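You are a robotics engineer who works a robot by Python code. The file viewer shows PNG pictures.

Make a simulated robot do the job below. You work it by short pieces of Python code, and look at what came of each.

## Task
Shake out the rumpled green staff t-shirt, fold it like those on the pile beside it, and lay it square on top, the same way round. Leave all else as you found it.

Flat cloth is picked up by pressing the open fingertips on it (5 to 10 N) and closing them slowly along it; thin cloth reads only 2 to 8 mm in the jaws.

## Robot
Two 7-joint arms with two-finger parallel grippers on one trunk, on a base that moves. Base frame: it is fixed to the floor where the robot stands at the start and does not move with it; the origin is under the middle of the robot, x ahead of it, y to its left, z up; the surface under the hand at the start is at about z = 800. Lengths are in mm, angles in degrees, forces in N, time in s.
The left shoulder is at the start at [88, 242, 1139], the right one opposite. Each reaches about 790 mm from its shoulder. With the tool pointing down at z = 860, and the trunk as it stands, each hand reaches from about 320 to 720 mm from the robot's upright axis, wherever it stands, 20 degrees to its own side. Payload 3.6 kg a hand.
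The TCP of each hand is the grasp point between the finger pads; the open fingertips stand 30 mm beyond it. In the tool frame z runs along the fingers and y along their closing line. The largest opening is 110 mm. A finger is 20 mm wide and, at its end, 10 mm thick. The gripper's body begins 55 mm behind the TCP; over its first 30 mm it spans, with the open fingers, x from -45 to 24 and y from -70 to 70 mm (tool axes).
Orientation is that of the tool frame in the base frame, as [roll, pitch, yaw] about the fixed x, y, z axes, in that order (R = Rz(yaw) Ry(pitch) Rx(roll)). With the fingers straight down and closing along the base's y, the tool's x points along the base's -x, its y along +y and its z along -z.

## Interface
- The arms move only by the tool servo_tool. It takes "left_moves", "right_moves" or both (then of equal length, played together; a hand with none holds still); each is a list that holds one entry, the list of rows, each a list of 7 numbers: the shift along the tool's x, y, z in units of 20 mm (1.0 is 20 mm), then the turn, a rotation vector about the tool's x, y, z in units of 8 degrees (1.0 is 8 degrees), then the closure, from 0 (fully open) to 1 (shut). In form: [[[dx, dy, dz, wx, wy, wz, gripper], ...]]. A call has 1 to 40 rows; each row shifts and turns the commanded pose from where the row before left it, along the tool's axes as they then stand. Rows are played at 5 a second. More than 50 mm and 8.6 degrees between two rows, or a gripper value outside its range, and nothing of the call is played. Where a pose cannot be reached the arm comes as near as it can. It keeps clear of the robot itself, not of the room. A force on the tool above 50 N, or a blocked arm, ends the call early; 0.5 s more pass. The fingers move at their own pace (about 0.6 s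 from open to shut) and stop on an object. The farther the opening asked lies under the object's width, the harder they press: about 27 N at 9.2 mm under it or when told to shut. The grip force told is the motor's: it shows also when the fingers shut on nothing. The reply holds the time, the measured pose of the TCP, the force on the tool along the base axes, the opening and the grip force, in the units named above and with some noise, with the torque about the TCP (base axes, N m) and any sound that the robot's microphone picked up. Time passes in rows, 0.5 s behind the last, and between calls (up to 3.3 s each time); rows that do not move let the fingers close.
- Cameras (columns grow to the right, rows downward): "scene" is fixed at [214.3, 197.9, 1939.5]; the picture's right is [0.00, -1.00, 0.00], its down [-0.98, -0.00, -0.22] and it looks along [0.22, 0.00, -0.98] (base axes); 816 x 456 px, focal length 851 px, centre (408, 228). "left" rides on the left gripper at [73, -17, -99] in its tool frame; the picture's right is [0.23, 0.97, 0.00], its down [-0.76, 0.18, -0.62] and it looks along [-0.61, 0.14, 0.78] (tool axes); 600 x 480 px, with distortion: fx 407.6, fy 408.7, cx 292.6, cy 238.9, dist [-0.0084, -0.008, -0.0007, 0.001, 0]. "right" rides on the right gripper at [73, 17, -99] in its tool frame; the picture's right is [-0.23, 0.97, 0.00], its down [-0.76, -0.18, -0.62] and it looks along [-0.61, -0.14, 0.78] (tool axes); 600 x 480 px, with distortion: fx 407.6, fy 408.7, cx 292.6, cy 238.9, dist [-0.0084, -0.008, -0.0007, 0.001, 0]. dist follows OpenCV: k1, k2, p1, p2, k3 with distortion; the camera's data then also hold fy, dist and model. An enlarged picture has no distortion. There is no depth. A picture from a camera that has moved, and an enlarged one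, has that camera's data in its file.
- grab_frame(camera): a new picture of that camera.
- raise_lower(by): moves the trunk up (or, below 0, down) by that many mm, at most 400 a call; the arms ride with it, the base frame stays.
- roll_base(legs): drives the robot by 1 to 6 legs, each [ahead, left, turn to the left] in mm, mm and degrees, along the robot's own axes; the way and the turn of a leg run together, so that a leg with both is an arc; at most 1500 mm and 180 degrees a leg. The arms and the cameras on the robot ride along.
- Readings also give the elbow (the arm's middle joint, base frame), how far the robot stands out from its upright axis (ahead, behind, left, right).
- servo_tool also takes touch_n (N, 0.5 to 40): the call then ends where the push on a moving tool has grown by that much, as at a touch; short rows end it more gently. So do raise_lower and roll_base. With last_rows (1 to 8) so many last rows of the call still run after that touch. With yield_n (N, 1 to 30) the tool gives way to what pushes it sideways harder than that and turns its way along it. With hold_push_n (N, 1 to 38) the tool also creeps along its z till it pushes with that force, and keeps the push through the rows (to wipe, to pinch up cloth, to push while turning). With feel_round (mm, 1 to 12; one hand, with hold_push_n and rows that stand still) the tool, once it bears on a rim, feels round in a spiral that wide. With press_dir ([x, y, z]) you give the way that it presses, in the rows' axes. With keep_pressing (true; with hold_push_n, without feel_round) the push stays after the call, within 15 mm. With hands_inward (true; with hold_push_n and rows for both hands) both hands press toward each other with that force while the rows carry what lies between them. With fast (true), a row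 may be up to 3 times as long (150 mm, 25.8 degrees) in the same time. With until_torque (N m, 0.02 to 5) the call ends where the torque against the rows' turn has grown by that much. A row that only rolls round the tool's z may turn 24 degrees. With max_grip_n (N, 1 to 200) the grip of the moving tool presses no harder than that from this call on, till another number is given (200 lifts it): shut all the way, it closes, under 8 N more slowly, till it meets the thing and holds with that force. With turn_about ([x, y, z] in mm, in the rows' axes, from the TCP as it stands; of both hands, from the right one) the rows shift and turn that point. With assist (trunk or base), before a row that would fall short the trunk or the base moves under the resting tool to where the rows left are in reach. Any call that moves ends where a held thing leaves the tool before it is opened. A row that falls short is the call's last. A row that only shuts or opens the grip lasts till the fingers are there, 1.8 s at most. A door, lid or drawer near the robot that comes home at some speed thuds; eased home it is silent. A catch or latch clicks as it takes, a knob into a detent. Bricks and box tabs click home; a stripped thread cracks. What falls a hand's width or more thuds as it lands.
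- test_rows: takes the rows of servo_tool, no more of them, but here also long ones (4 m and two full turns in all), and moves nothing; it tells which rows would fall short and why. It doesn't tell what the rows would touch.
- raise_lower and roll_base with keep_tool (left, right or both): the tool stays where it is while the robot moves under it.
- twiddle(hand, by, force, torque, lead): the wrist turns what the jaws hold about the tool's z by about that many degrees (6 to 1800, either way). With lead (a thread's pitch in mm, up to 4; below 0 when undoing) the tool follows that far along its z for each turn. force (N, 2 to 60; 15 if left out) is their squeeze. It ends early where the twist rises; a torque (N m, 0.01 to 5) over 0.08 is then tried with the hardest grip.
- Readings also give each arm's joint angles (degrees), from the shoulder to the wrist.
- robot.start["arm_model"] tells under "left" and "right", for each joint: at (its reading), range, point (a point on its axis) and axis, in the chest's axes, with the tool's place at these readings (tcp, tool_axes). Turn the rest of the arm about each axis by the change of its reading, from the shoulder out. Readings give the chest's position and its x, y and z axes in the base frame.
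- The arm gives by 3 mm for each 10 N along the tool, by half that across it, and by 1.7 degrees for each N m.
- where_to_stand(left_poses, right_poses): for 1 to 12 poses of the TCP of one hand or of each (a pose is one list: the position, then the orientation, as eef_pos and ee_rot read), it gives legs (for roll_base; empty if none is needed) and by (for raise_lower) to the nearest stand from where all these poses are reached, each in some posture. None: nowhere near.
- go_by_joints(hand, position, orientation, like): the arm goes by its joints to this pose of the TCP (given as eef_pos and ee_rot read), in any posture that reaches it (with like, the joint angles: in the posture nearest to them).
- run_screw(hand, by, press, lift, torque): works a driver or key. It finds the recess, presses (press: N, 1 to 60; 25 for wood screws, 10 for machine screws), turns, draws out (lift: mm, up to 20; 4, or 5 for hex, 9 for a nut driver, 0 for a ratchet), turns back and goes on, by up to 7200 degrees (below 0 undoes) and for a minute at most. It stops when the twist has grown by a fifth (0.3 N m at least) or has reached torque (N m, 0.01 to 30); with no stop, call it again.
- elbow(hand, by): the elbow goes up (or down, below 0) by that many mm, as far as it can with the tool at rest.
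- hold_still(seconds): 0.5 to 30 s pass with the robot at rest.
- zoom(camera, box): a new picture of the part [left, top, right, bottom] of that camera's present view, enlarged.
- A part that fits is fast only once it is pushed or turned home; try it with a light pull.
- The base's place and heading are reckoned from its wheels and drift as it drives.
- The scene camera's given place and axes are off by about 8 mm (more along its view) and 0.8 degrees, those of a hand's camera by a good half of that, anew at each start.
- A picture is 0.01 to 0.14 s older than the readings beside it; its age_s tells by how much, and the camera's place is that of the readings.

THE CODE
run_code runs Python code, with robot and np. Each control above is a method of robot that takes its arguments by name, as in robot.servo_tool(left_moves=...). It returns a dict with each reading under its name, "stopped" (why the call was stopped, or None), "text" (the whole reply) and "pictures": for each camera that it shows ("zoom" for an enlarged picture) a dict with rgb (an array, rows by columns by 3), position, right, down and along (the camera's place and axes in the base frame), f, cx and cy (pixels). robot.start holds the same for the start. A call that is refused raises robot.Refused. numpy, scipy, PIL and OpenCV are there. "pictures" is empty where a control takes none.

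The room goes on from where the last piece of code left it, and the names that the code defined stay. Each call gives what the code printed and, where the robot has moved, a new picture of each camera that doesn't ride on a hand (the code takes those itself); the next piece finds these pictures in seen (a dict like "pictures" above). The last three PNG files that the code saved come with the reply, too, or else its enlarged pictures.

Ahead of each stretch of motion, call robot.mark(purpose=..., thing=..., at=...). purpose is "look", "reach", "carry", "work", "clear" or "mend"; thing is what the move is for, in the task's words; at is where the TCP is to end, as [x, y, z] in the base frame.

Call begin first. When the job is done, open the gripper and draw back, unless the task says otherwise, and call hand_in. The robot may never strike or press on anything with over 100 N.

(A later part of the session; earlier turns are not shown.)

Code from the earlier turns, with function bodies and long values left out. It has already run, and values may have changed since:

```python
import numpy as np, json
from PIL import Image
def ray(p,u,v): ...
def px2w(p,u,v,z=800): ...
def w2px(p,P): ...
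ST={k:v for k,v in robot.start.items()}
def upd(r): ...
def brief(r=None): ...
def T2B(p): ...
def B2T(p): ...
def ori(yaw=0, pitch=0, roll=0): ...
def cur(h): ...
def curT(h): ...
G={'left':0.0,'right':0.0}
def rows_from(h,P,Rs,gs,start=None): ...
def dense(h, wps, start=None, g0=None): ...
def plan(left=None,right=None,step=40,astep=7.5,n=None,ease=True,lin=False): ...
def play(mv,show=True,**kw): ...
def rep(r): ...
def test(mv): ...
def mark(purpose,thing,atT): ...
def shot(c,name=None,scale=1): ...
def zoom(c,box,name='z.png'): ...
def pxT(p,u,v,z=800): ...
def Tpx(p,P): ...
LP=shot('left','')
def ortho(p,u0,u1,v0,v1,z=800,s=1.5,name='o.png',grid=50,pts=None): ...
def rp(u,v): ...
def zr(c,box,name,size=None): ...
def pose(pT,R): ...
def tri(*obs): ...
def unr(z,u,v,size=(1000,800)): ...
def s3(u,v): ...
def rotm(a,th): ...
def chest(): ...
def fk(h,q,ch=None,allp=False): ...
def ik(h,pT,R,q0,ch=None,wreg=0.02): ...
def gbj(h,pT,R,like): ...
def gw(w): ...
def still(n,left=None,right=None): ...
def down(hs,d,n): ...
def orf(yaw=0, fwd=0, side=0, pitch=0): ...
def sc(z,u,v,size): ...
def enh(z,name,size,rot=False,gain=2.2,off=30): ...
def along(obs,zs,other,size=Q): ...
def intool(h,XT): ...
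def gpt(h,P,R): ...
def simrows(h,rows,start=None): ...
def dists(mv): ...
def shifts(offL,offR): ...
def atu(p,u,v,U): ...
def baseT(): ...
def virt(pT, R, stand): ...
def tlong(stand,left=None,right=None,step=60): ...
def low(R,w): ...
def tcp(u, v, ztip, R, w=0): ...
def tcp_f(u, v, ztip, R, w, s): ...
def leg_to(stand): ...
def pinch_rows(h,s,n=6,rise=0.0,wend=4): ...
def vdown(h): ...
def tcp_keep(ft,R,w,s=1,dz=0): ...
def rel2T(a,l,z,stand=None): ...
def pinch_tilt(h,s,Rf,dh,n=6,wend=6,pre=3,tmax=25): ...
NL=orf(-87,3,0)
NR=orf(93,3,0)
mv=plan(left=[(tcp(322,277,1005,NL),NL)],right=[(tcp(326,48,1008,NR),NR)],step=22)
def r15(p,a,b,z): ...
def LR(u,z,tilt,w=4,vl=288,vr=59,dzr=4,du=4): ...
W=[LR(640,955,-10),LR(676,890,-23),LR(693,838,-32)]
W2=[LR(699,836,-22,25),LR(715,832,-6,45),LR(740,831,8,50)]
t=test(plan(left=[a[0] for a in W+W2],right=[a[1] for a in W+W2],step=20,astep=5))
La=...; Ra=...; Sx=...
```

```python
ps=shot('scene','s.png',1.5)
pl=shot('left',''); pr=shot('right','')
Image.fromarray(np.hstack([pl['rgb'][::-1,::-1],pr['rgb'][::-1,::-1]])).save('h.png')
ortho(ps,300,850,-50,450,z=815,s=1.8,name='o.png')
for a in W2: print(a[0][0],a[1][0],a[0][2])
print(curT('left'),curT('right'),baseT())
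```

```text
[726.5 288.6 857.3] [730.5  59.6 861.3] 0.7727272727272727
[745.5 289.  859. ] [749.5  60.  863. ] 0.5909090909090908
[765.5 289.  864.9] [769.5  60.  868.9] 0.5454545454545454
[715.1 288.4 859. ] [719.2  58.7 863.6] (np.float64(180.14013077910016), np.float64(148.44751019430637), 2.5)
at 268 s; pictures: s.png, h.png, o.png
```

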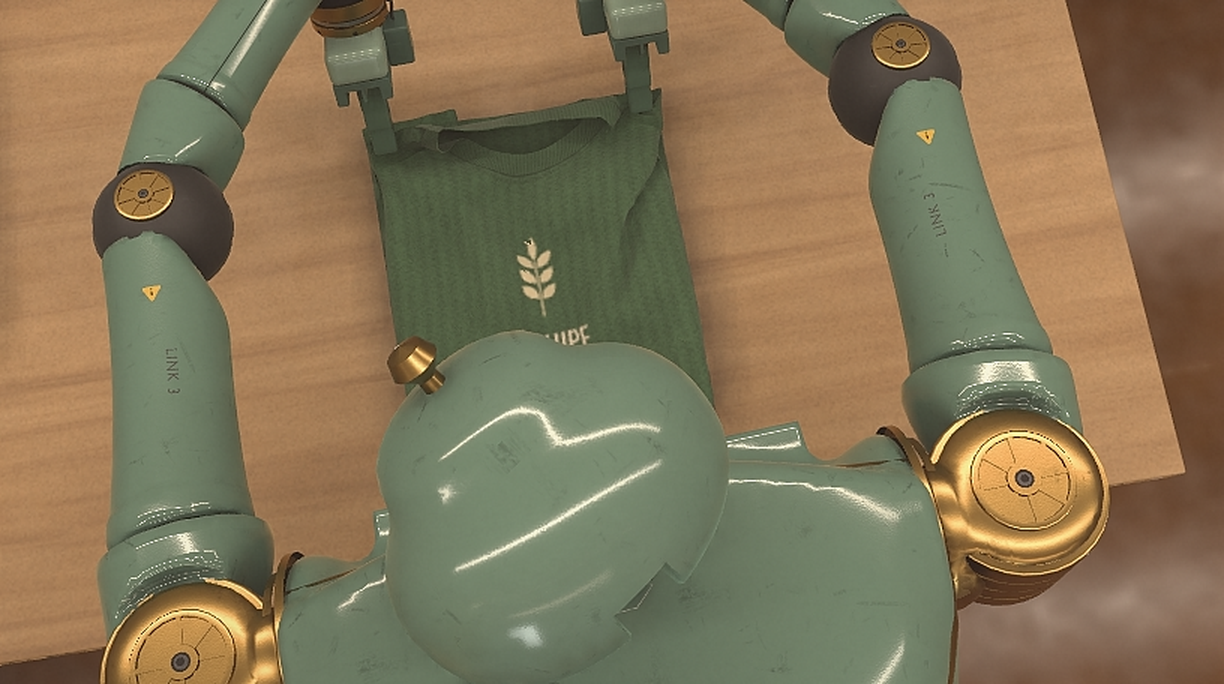

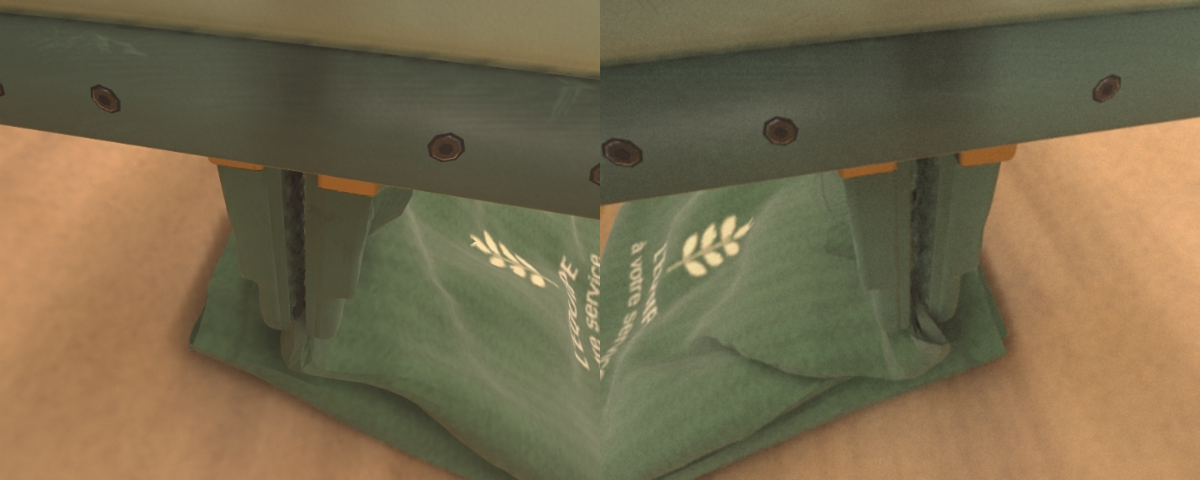

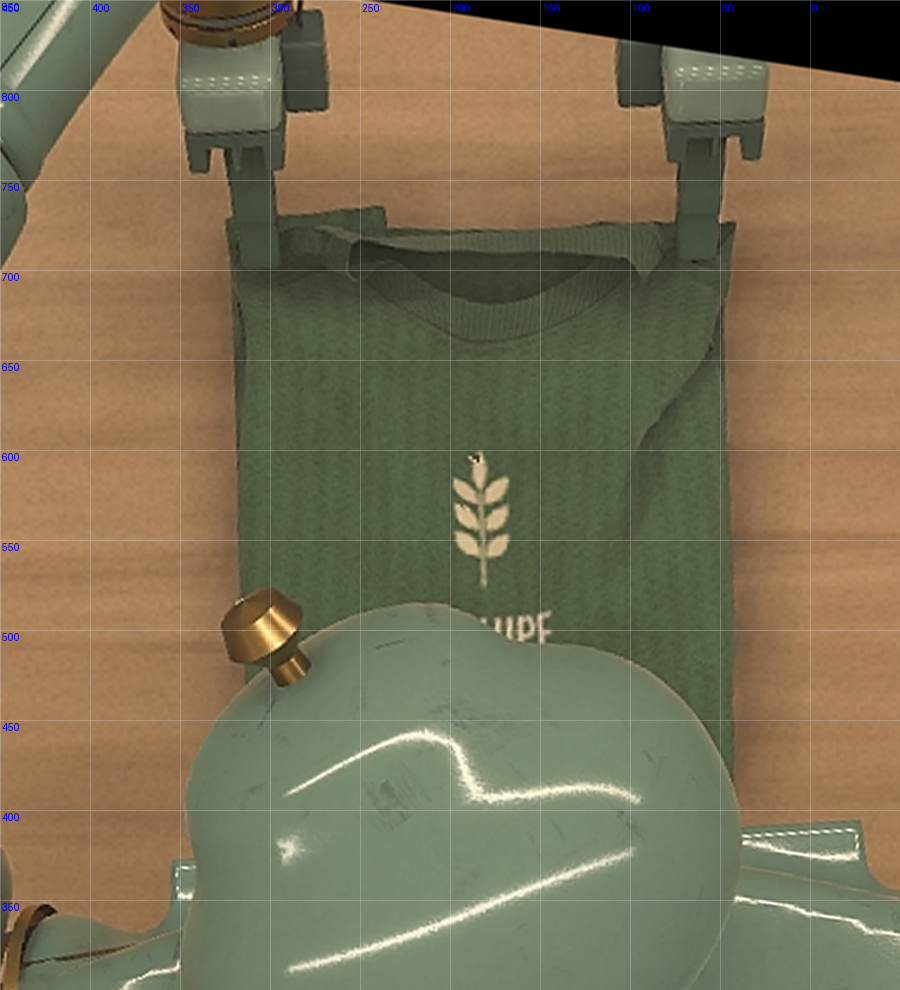

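```python
mark('clear','green t-shirt (let go of the shoulders)',W2[-1][0][0])
mv=plan(left=[a[0] for a in W2],right=[a[1] for a in W2],step=12,astep=5)
r=play(mv)
ps=shot('scene','s.png',1.5)
pl=shot('left',''); pr=shot('right','')
Image.fromarray(np.hstack([pl['rgb'][::-1,::-1],pr['rgb'][::-1,::-1]])).save('h.png')
ortho(ps,300,850,-50,450,z=815,s=1.8,name='o.png');
```

```text
t 270.6 stopped: None
  left T [765.6 289.1 865.4] rot [171.8, 0.0, 101.1] F [0.5, 0.1, 0.2] w 49.5 gf 0.1 J [88.2, 23.1, -87.7, 78.7, 101.9, -96.7, -4.6] elT [ 543.1  500.3 1083.1]
  right T [768.8  60.3 869. ] rot [-172.1, -0.1, -79.1] F [0.4, -0.6, 0.1] w 48.8 gf 0.1 J [88.7, 23.2, -88.1, 80.4, 102.6, -97.8, -1.3] elT [ 573.9 -173.7 1086. ]
  > left joints allow a turn about the tool's z of: [170.0, -180.0]
  > right joints allow a turn about the tool's z of: [180.0, -170.0]
at 271 s; pictures: scene, s.png, h.png, o.png
```

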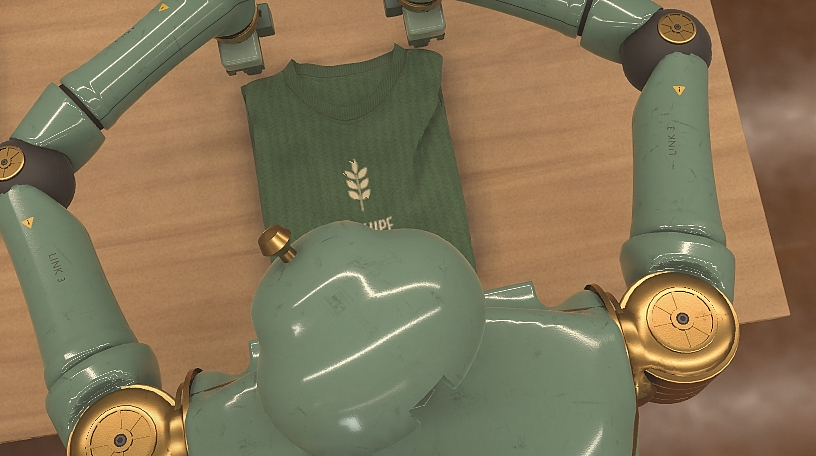

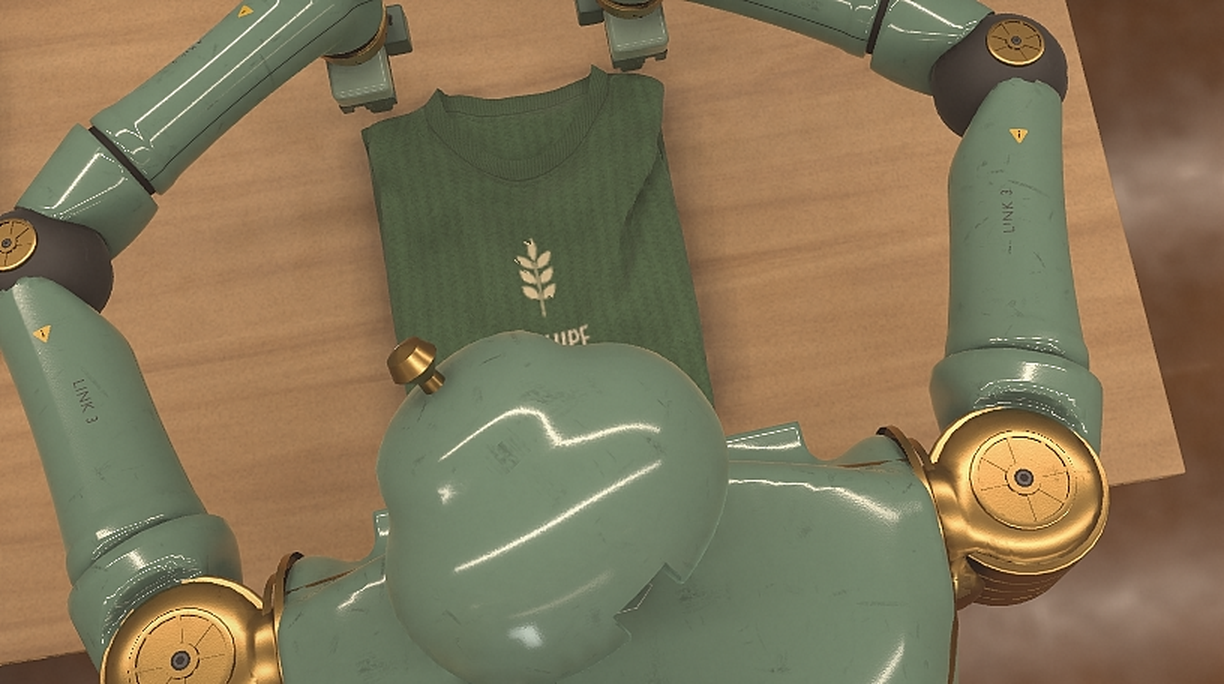

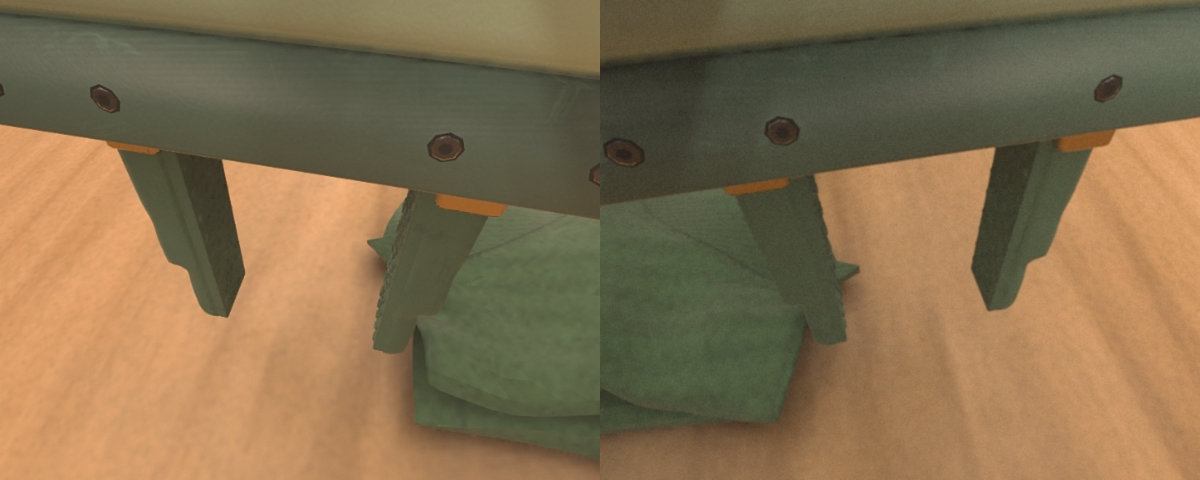

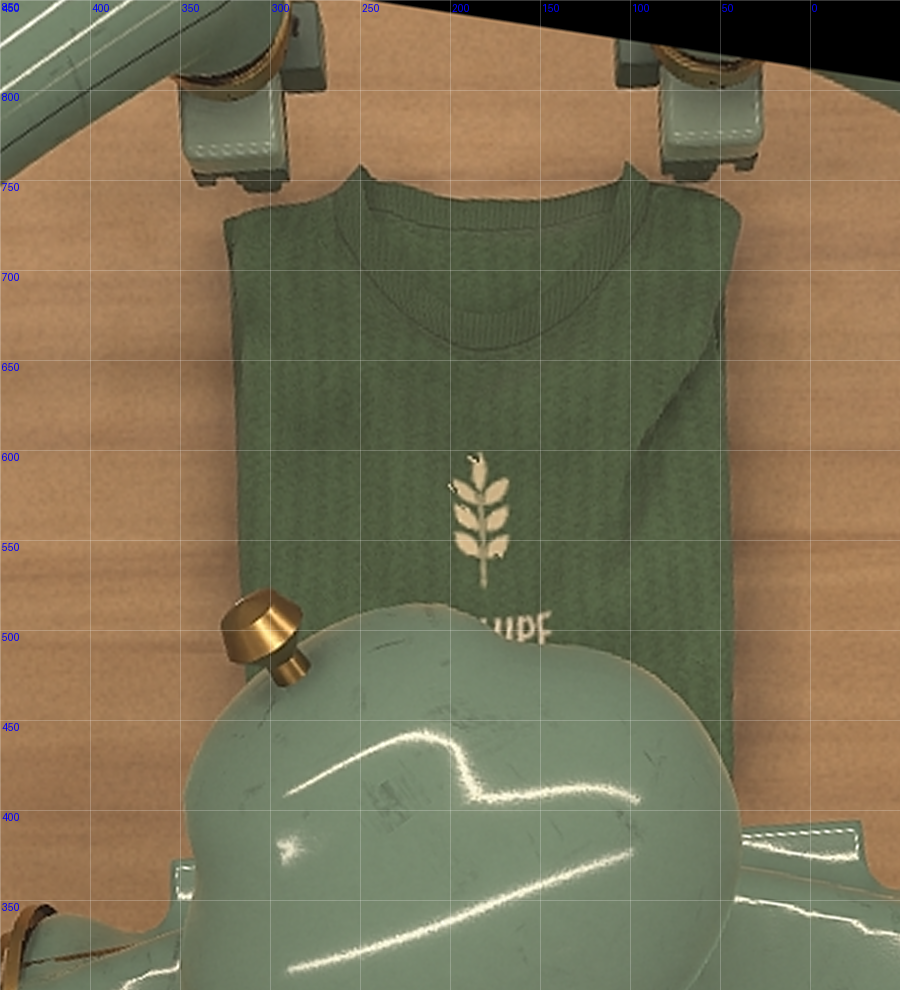

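```python
a=ortho(pl,640,800,200,360,z=805,s=4,name='ol.png',grid=20)
b=ortho(pr,640,800,-10,150,z=805,s=4,name='or.png',grid=20)
Image.fromarray(np.hstack([np.array(Image.open('ol.png')),np.array(Image.open('or.png'))])).save('o.png')
z1=zr('left',(0,0,330,264),'z1.png',(750,600)); z2=zr('right',(270,0,600,264),'z2.png',(750,600))
Image.fromarray(np.hstack([np.array(Image.open('z1.png')),np.array(Image.open('z2.png'))])).save('h.png')
zs=zoom('scene',(220,20,470,160),'zs.png')
Image.open('o.png').save('o.png');Image.open('h.png').save('h.png')
print({k:v for k,v in ST.items() if 'stand' in k or 'trunk' in k or 'chest' in k})
```

```text
{'trunk travel left (down, up)': [-262.0, 501.0], 'stands out': [640.0, 310.0, 400.0, 410.0], 'chest position': [221.4, 186.2, 1149.0], 'chest axes': [[0.9629, 0.1978, -0.1838], [-0.2012, 0.9795, 0.0], [0.18, 0.037, 0.983]]}
at 271 s; pictures: zs.png, o.png, h.png
```

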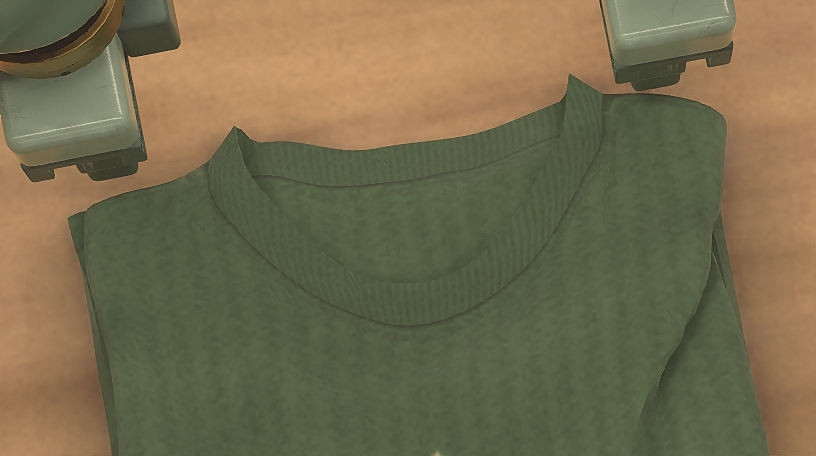

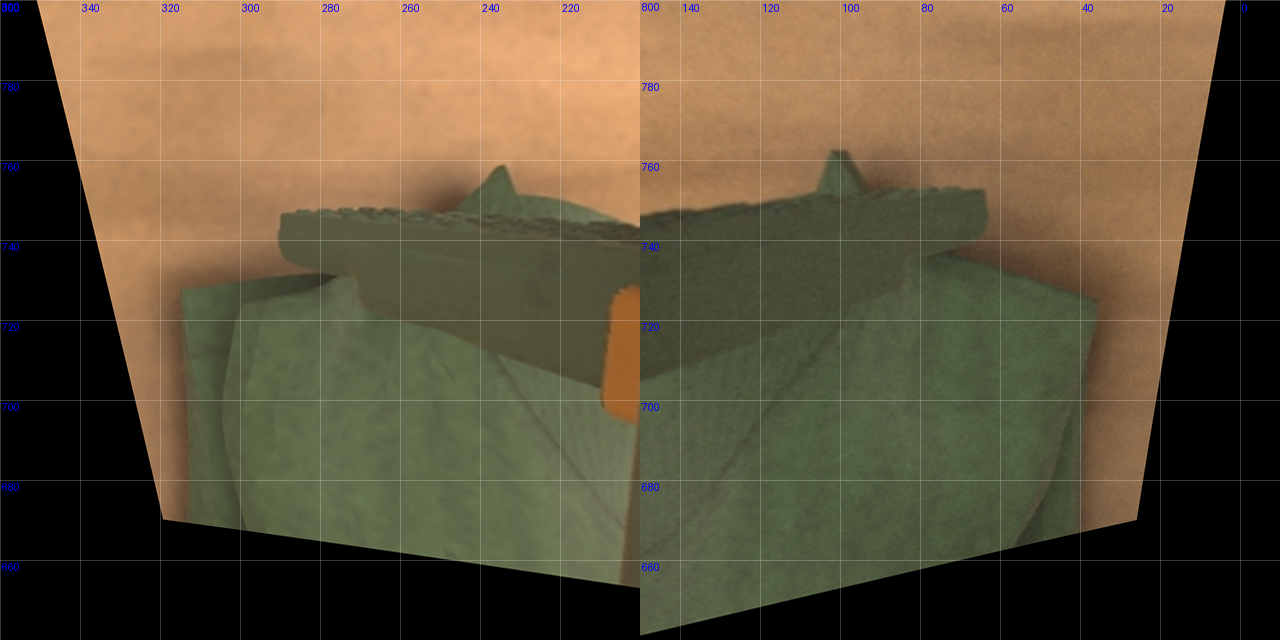

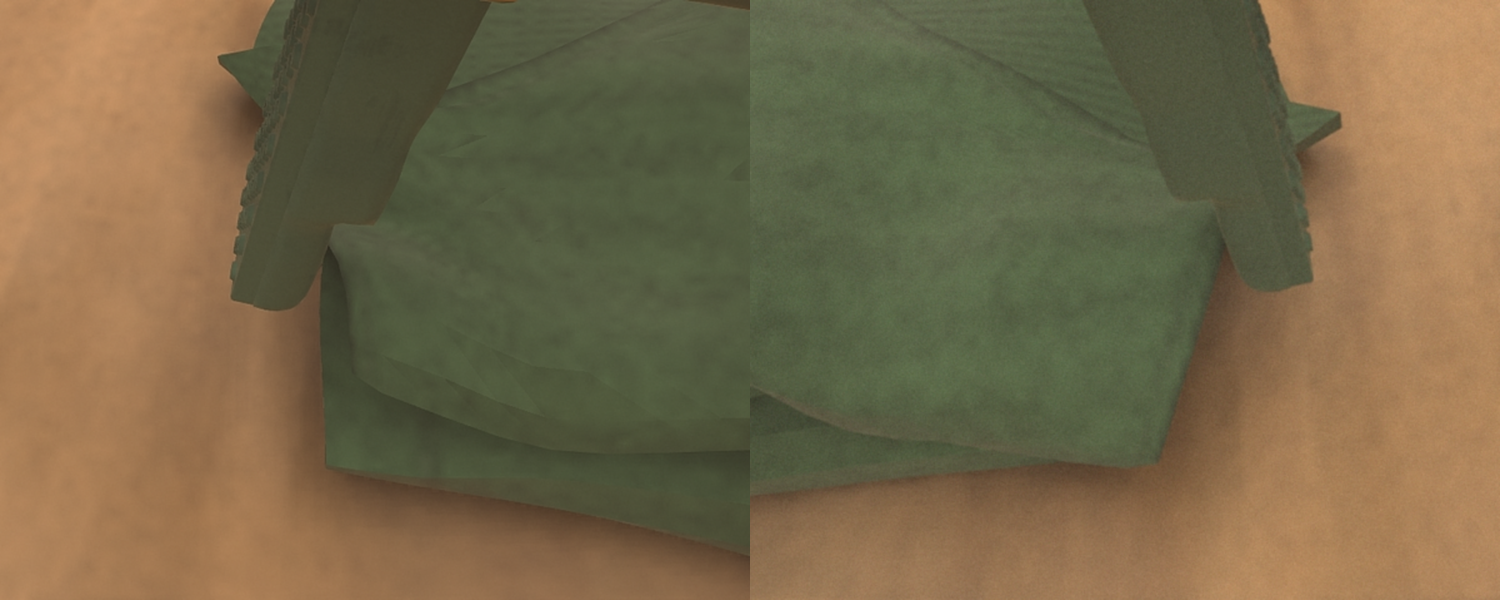

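```python
def LR2(ul,ur,zl,zr_,tl,tr,w,vl=290,vr=62,yl=-88,yr=92):
    a=orf(yl,tl);b=orf(yr,tr)
    g=1.0 if w<=4 else gw(w)
    return (tcp_keep(np.array([ul,vl,zl]),a,w,-1),a,g),(tcp_keep(np.array([ur,vr,zr_]),b,w,1),b,g)
W=[LR2(700,702,837,841,0,0,70),LR2(673,672,828,832,-5,-5,78)]
mark('reach','folded green t-shirt (far corners, all layers)',W[-1][0][0]-[0,0,16])
mv=plan(left=[a[0] for a in W],right=[a[1] for a in W],step=22,astep=5)
r=play(mv)
def ftip(h,s):
    p,R=cur(h); return B2T(p+R.apply([0,s*(ST[h+'_grip_width']/2+5),30]))
SN={'left':-1,'right':1}
r=play(down(['left','right'],22,11),touch_n=4)
for h in SN: print(h,'near',ftip(h,SN[h]),'far',ftip(h,-SN[h]))
pl=shot('left',''); pr=shot('right','')
Image.fromarray(np.hstack([pl['rgb'][::-1,::-1],pr['rgb'][::-1,::-1]])).save('h.png')
```

```text
t 272.7 stopped: None
  left T [718.7 292.  854.7] rot [-175.1, -0.1, 101.1] F [1.0, 0.0, 0.4] w 78.5 gf 0.0 J [88.2, 23.9, -89.5, 79.4, 116.4, -104.4, -2.0] elT [ 540.5  504.9 1082. ]
  right T [719.2  63.7 858.1] rot [174.9, 0.2, -79.1] F [0.5, -0.4, 0.1] w 77.8 gf 0.1 J [88.5, 23.1, -89.8, 81.4, 117.0, -104.4, 2.0] elT [ 573.9 -173.9 1083.9]
  > left joints allow a turn about the tool's z of: [180.0, -200.0]
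  > right joints allow a turn about the tool's z of: [200.0, -190.0]
t 275.4 stopped: stopped in row 10 (right hand): the force on the tool changed by as much as was asked; the commanded pose now lies on the row's line, as far along as the tool got
  left T [719.6 291.7 837.5] rot [-175.0, -0.1, 101.1] F [0.5, -0.3, 1.4] w 78.7 gf 0.2 J [86.2, 23.2, -89.4, 77.7, 114.2, -102.9, -3.7] elT [ 540.1  500.8 1071.8]
  right T [719.4  63.8 842.9] rot [174.6, 0.2, -79.0] F [0.5, -0.9, 3.0] w 77.8 gf 0.1 J [86.8, 22.5, -89.8, 79.9, 115.2, -103.2, 0.5] elT [ 572.4 -170.5 1073.9]
  > left joints allow a turn about the tool's z of: [180.0, -200.0]
  > right joints allow a turn about the tool's z of: [200.0, -180.0]
  > stopped in row 10 (right hand): the force on the tool changed by as much as was asked; the commanded pose now lies on the row's line, as far along as the tool got
left near [672.8 290.1 811.5] far [761.1 293.3 803.7]
right near [672.9  62.3 817.2] far [760.3  65.4 808.9]
at 275 s; pictures: scene, h.png
```

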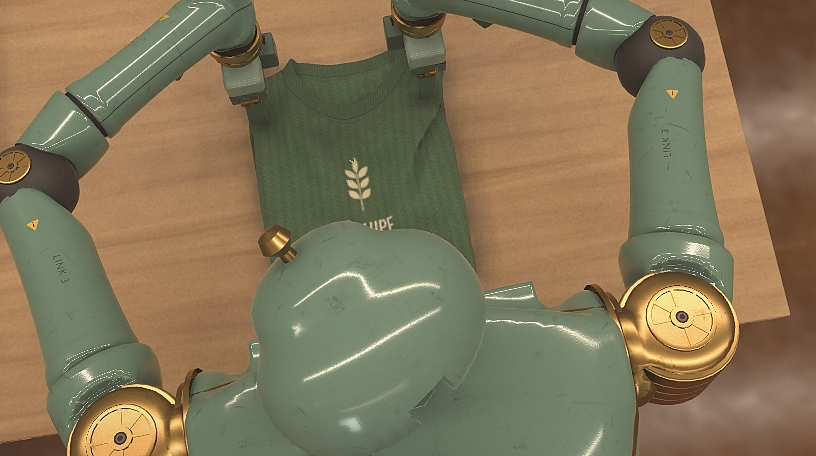

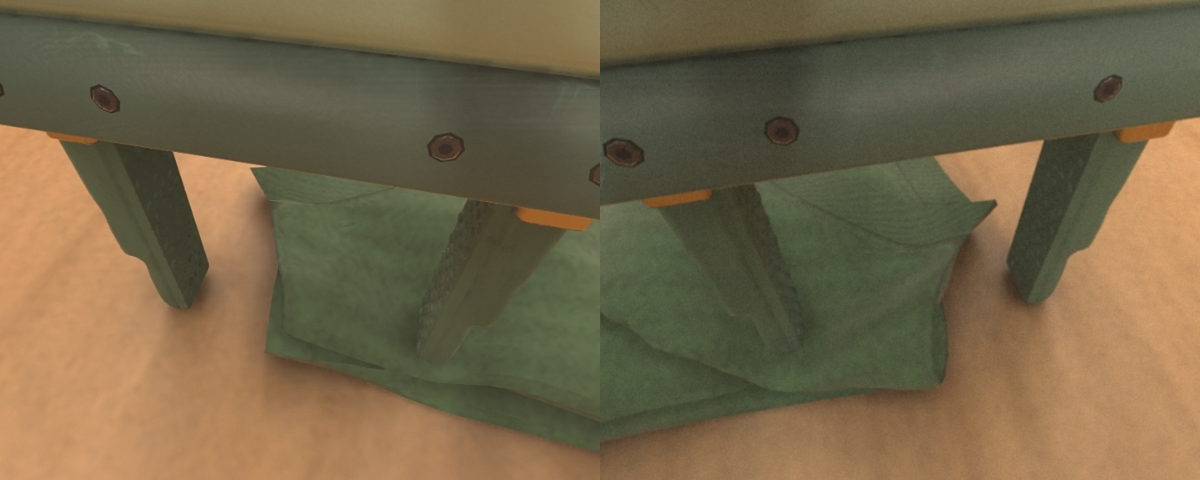

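```python
def seat(h,yaw,t0,t1,n,dz=0):
    s=SN[h]; ft=ftip(h,s); w=ST[h+'_grip_width']; P=[];Rs=[]
    for i in range(1,n+1):
        Q=orf(yaw,t0+(t1-t0)*i/n); P.append(T2B(tcp_keep(ft,Q,w,s,dz*i/n))); Rs.append(Q)
    return {h+'_moves':[rows_from(h,P,Rs,[G[h]]*n)]}
def fr():
    for h in SN: print(h,'near',ftip(h,SN[h]),'far',ftip(h,-SN[h]),'F',ST[h+'_wrist_force'],'Tq',B2T(np.array(ST[[k for k in ST if k.startswith(h) and 'torque' in k][0]])*1000),'w',ST[h+'_grip_width'],'gf',ST[h+'_finger_force'])
fr()
r=play(down(['left'],5,5),touch_n=3.5,show=False); print(r['stopped']); fr()
r=play(seat('right',92,-5.4,-9.4,6),touch_n=2.5,show=False); print(r['stopped']); fr()
```

```text
left near [672.8 290.1 811.5] far [761.1 293.3 803.7] F [0.5, -0.3, 1.4] Tq [  3.7 151.3  10. ] w 78.7 gf 0.2
right near [672.9  62.3 817.2] far [760.3  65.4 808.9] F [0.5, -0.9, 3.0] Tq [ 47.9 174.7   0. ] w 77.8 gf 0.1
stopped in row 5 (left hand): the force on the tool changed by as much as was asked; the commanded pose now lies on the row's line, as far along as the tool got
left near [672.3 289.9 809.4] far [760.6 293.  801.4] F [0.7, -0.1, 3.5] Tq [ 25.6 289.6   0. ] w 78.7 gf 0.6
right near [672.9  62.2 817.5] far [760.2  65.3 809.1] F [0.6, -0.8, 2.3] Tq [ 54.7 153.3   0. ] w 77.8 gf 0.1
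stopped in row 6 (right hand): the force on the tool changed by as much as was asked; the commanded pose now lies on the row's line, as far along as the tool got
left near [672.4 289.9 810. ] far [760.7 293.  801.7] F [0.4, -0.3, 2.4] Tq [ 23. 209.  10.] w 78.7 gf 0.4
right near [672.6  62.  819.1] far [759.5  65.3 806.5] F [1.2, -0.6, 2.4] Tq [ 76.5  99.3 -20. ] w 77.8 gf 0.0
at 279 s; pictures: scene
```

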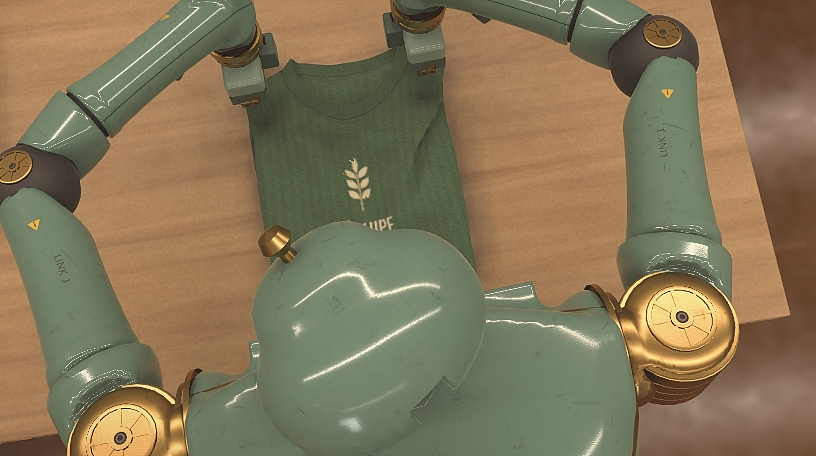

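```python
YAW={'left':-88,'right':92}
FT={'left':np.array([672.5,290,807.0]),'right':np.array([672.5,62,814.5])}
DH={'left':6.6,'right':7.8}
def ppose(h,w,wend=12,tmax=15):
    we=max(w,wend); t=min(tmax,np.degrees(np.arcsin(DH[h]/(we+10))))
    Q=orf(YAW[h],-t); return T2B(tcp_keep(FT[h],Q,we,SN[h],2*np.sin(np.radians(t))-0.2)),Q
def pmoves(ws):
    mv={}
    for h in SN:
        X=[ppose(h,w) for w in ws]
        mv[h+'_moves']=[rows_from(h,[x[0] for x in X],[x[1] for x in X],[gw(w) for w in ws])]
    return mv
mark('reach','folded green t-shirt (pinch both far corners)',B2T(ppose('left',0)[0]))
r=play(pmoves([78,78,71,63,55,47,40,33]),show=False); print(r['stopped']); fr()
pl=shot('left',''); pr=shot('right','')
z1=zr('left',(150,40,500,320),'z1.png',(750,600)); z2=zr('right',(100,40,450,320),'z2.png',(750,600))
Image.fromarray(np.hstack([np.array(Image.open('z1.png')),np.array(Image.open('z2.png'))])).save('h.png')
```

```text
None
left near [673.4 289.8 808.9] far [715.3 291.5 802.6] F [2.5, -0.1, 5.2] Tq [  0.6 131.5  20. ] w 32.4 gf 0.3
right near [673.4  62.8 816.2] far [716.1  64.  808.2] F [2.5, 0.3, 5.4] Tq [ 50.  123.7 -30. ] w 33.5 gf 0.6
at 284 s; pictures: scene, z1.png, z2.png, h.png
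```

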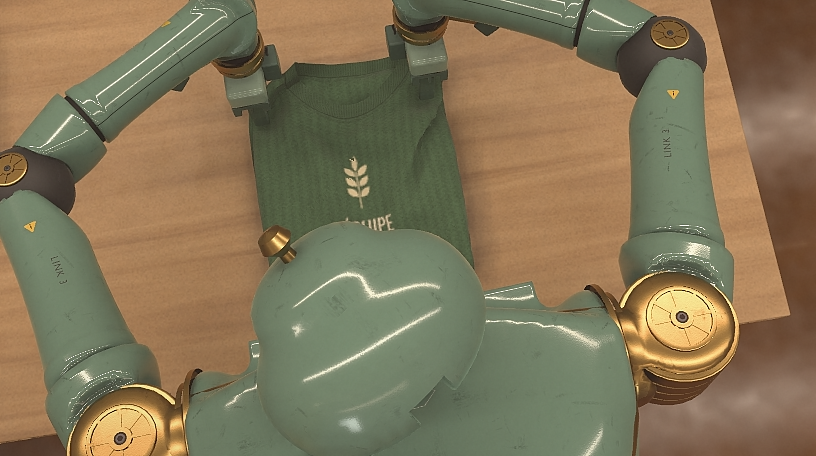

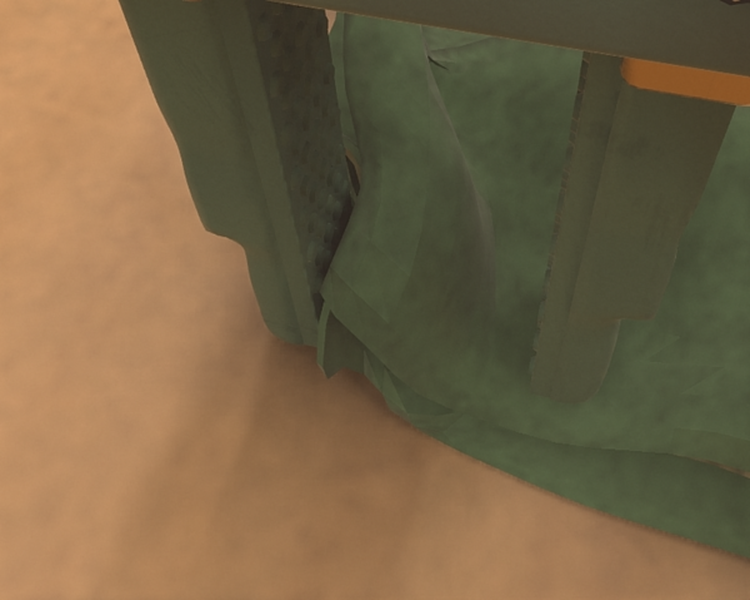

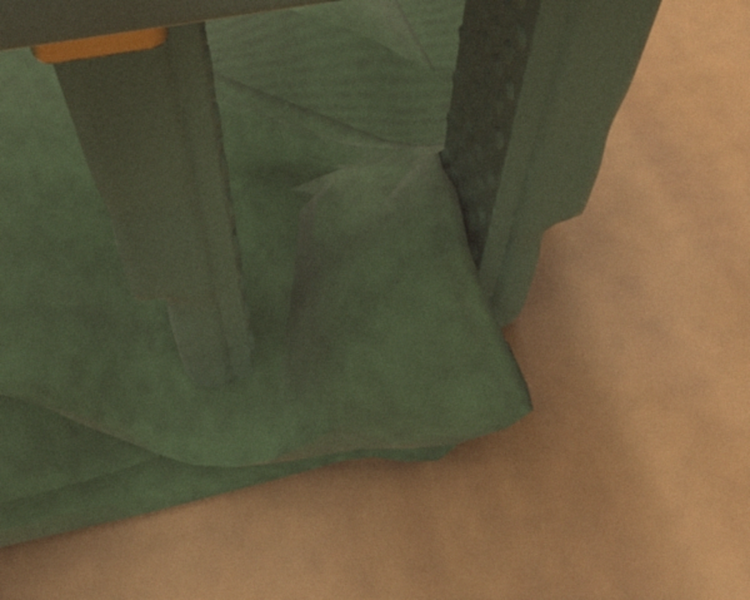

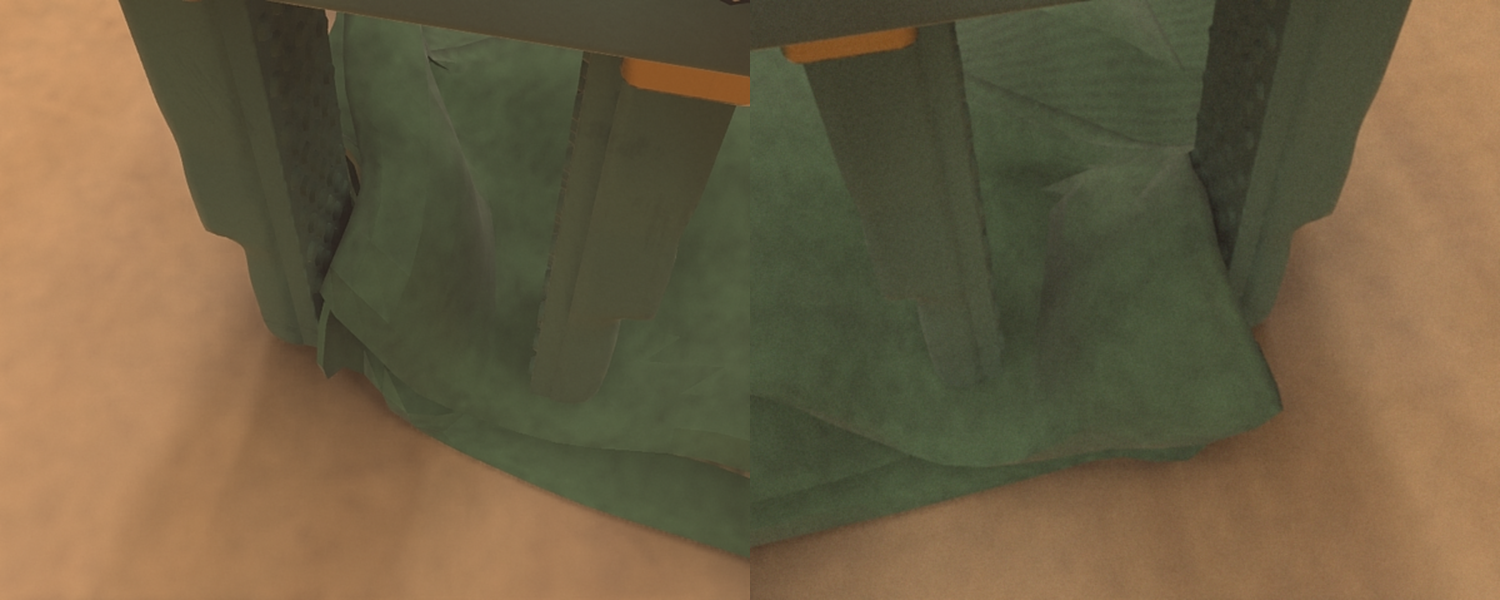

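```python
FT['left'][2]=808.4; FT['right'][2]=815.7; FT['left'][0]=673.4; FT['right'][0]=673.4
r=play(pmoves([27,21,15,8,0,0,0]),show=False); print(r['stopped']); fr()
pl=shot('left',''); pr=shot('right','')
z1=zr('left',(150,40,500,320),'z1.png',(750,600)); z2=zr('right',(100,40,450,320),'z2.png',(750,600))
Image.fromarray(np.hstack([np.array(Image.open('z1.png')),np.array(Image.open('z2.png'))])).save('h.png')
import os
os.remove('z1.png');os.remove('z2.png')
zs=zoom('scene',(200,20,500,230),'zs.png')
```

```text
None
left near [676.2 290.  810.3] far [693.5 290.6 805.7] F [2.7, 1.0, 10.1] Tq [-15.  225.1 -10. ] w 7.9 gf 26.4
right near [673.7  62.5 816. ] far [691.5  63.1 811.2] F [2.4, 0.3, 6.1] Tq [152.4  67.  -70. ] w 8.5 gf 19.2
at 290 s; pictures: scene, h.png, zs.png
```

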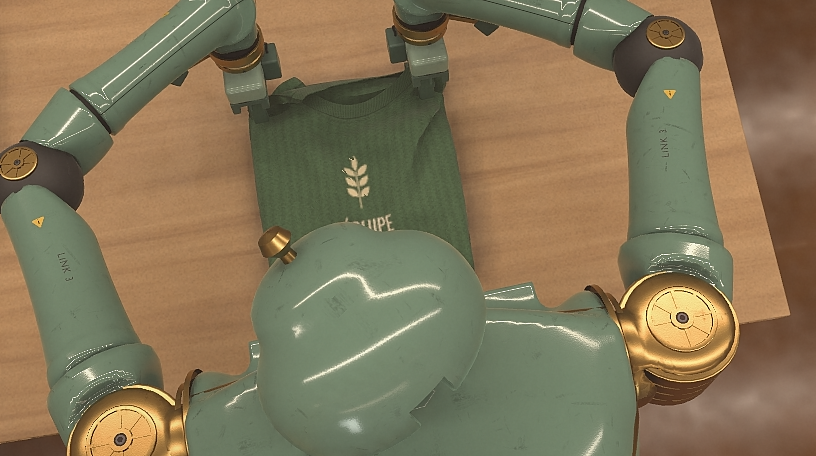

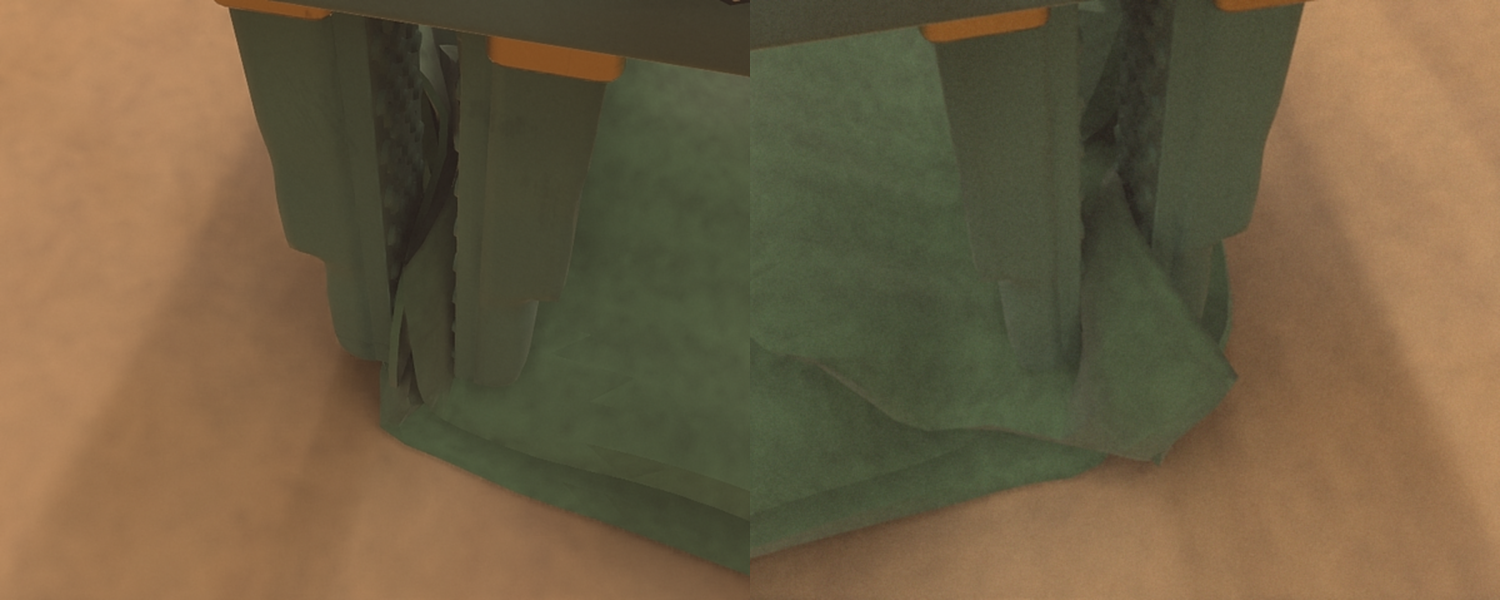

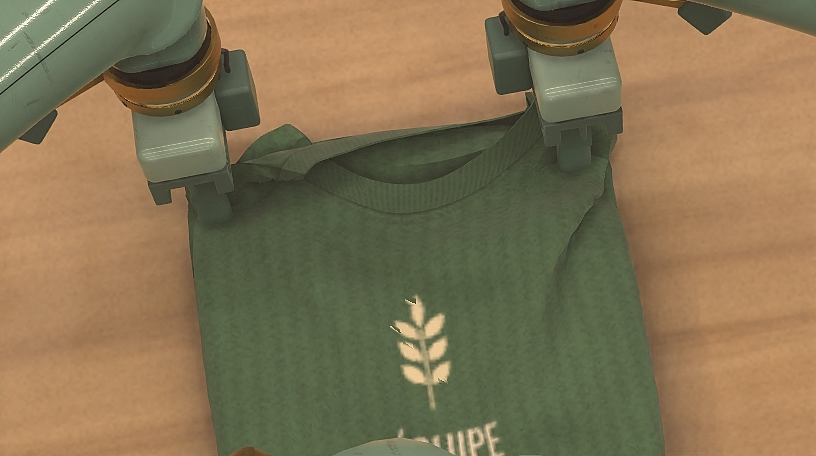

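```python
def HP(u,z,tilt,vc=176,half=115,yaw=2,dzr=5,w=8):
    # near fingertips at (u,z); package axis yawed by `yaw`
    a=orf(-90+yaw,tilt);b=orf(90+yaw,tilt)
    g=1.0 if w<=8 else gw(w)
    du=half*np.sin(np.radians(yaw-2))
    return (tcp_keep(np.array([u+1-du,vc+half,z]),a,w,-1),a,g),(tcp_keep(np.array([u-1+du,vc-half,z+dzr]),b,w,1),b,g)
W=[HP(673,830,-14,half=114),HP(660,885,-8,half=115)]
mark('carry','folded green t-shirt (lift off the table)',HP(560,1160,10)[0][0])
r=play(plan(left=[a[0] for a in W],right=[a[1] for a in W],step=20,astep=5),show=False); print(r['stopped']); fr()
pl=shot('left',''); pr=shot('right','')
Image.fromarray(np.hstack([pl['rgb'][::-1,::-1],pr['rgb'][::-1,::-1]])).save('h.png')
zs=zoom('scene',(200,20,500,230),'zs.png')
print(robot.start['stands out'])
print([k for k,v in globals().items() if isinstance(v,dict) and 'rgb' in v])
```

```text
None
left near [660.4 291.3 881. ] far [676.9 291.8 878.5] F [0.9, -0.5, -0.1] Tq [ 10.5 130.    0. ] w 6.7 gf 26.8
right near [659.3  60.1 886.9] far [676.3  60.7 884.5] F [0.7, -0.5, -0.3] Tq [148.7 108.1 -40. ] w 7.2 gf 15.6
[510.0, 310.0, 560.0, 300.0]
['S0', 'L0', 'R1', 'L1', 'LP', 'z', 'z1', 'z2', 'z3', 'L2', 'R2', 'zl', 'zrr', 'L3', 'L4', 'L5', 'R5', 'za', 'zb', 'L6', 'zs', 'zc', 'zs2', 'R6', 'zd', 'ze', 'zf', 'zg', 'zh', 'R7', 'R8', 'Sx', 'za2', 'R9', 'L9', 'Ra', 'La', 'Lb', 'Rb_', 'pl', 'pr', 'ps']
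at 291 s; pictures: scene, h.png, zs.png
```

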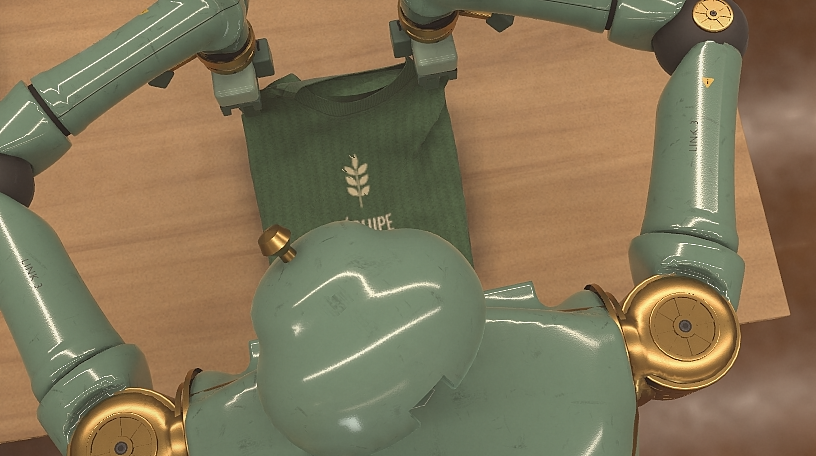

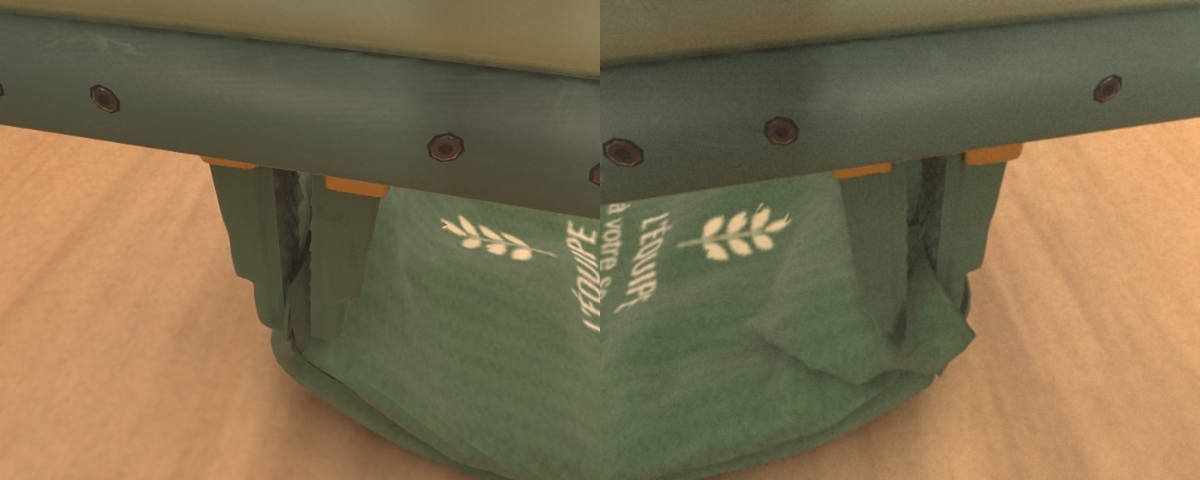

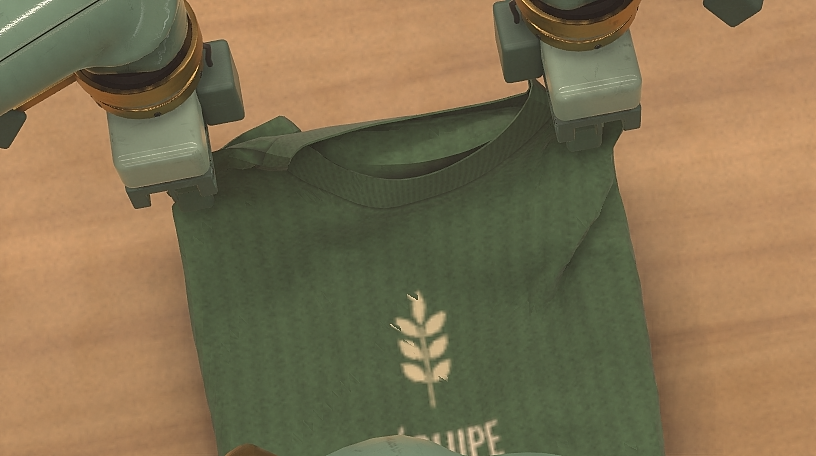

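```python
ims=[]
for k in ['L0','L1','LP','R1','L2','R2']:
    p=globals()[k]; print(k,B2T(p['position']),B2T(np.array(p['along'])*100))
    ims.append(np.array(Image.fromarray(p['rgb'][::-1,::-1]).resize((600,480))))
Image.fromarray(np.vstack([np.hstack(ims[:3]),np.hstack(ims[3:])])).save('m.png')
for c,p in robot.start['pictures'].items(): print(c,B2T(p['position']),B2T(np.array(p['along'])*100))
Image.fromarray(robot.start['pictures']['scene']['rgb']).save('s0.png')
print(robot.start['text'][:3000])
```

```text
L0 [ 279.9  327.4 1111.3] [ 62.5   4.6 -77.9]
L1 [ 228.1  542.2 1111.4] [ 61.   14.2 -78. ]
LP [ 417.5  715.8 1281.5] [ 67.7  36.5 -63.9]
R1 [ 375.2  249.8 1174.7] [ 61.2 -13.7 -77.9]
L2 [ 485.9  432.5 1049.7] [ 29.7 -54.4 -78.5]
R2 [ 514.8  -81.3 1063. ] [ 29.5  54.9 -78.2]
scene [ 242.6  161.9 1939.5] [ 21.5  -3.3 -97.6]
right [ 380.2   15.9 1175. ] [ 58.4 -22.9 -77.9]
left [ 279.9  327.4 1111.3] [ 62.5   4.6 -77.9]
time: 0.0
left_eef_pos: [298.2, 383.8, 1012.5]
left_ee_rot: [179.9, 0.2, 180.0]
left_wrist_force: [0.0, 0.0, 0.0]
left_wrist_torque: [0.0, 0.0, 0.0]
left_grip_width: 110.0
left_finger_force: 0.1
left_joint angles: [27.2, 130.5, -22.3, 140.1, 135.8, -71.3, 49.0]
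left_elbow: [60.0, 486.0, 1333.0]
right_eef_pos: [446.8, 58.9, 1076.2]
right_ee_rot: [179.9, 0.3, -179.6]
right_wrist_force: [0.0, 0.0, 0.0]
right_wrist_torque: [0.0, 0.0, 0.0]
right_grip_width: 110.0
right_finger_force: 0.1
right_joint angles: [123.3, 1.9, -93.1, 84.4, -103.1, 109.3, -133.7]
right_elbow: [378.0, -223.1, 1256.0]
trunk travel left (down, up): [-256.0, 508.0]
robot x, y, heading: [3.8, -1.2, 0.0]
stands out: [510.0, 310.0, 560.0, 300.0]
chest position: [69.0, 0.3, 1142.2]
chest axes: [[0.9816, 0.0, -0.1907], [0.0, 1.0, -0.0002], [0.1907, 0.0002, 0.9816]]
at 291 s; pictures: m.png, s0.png
```

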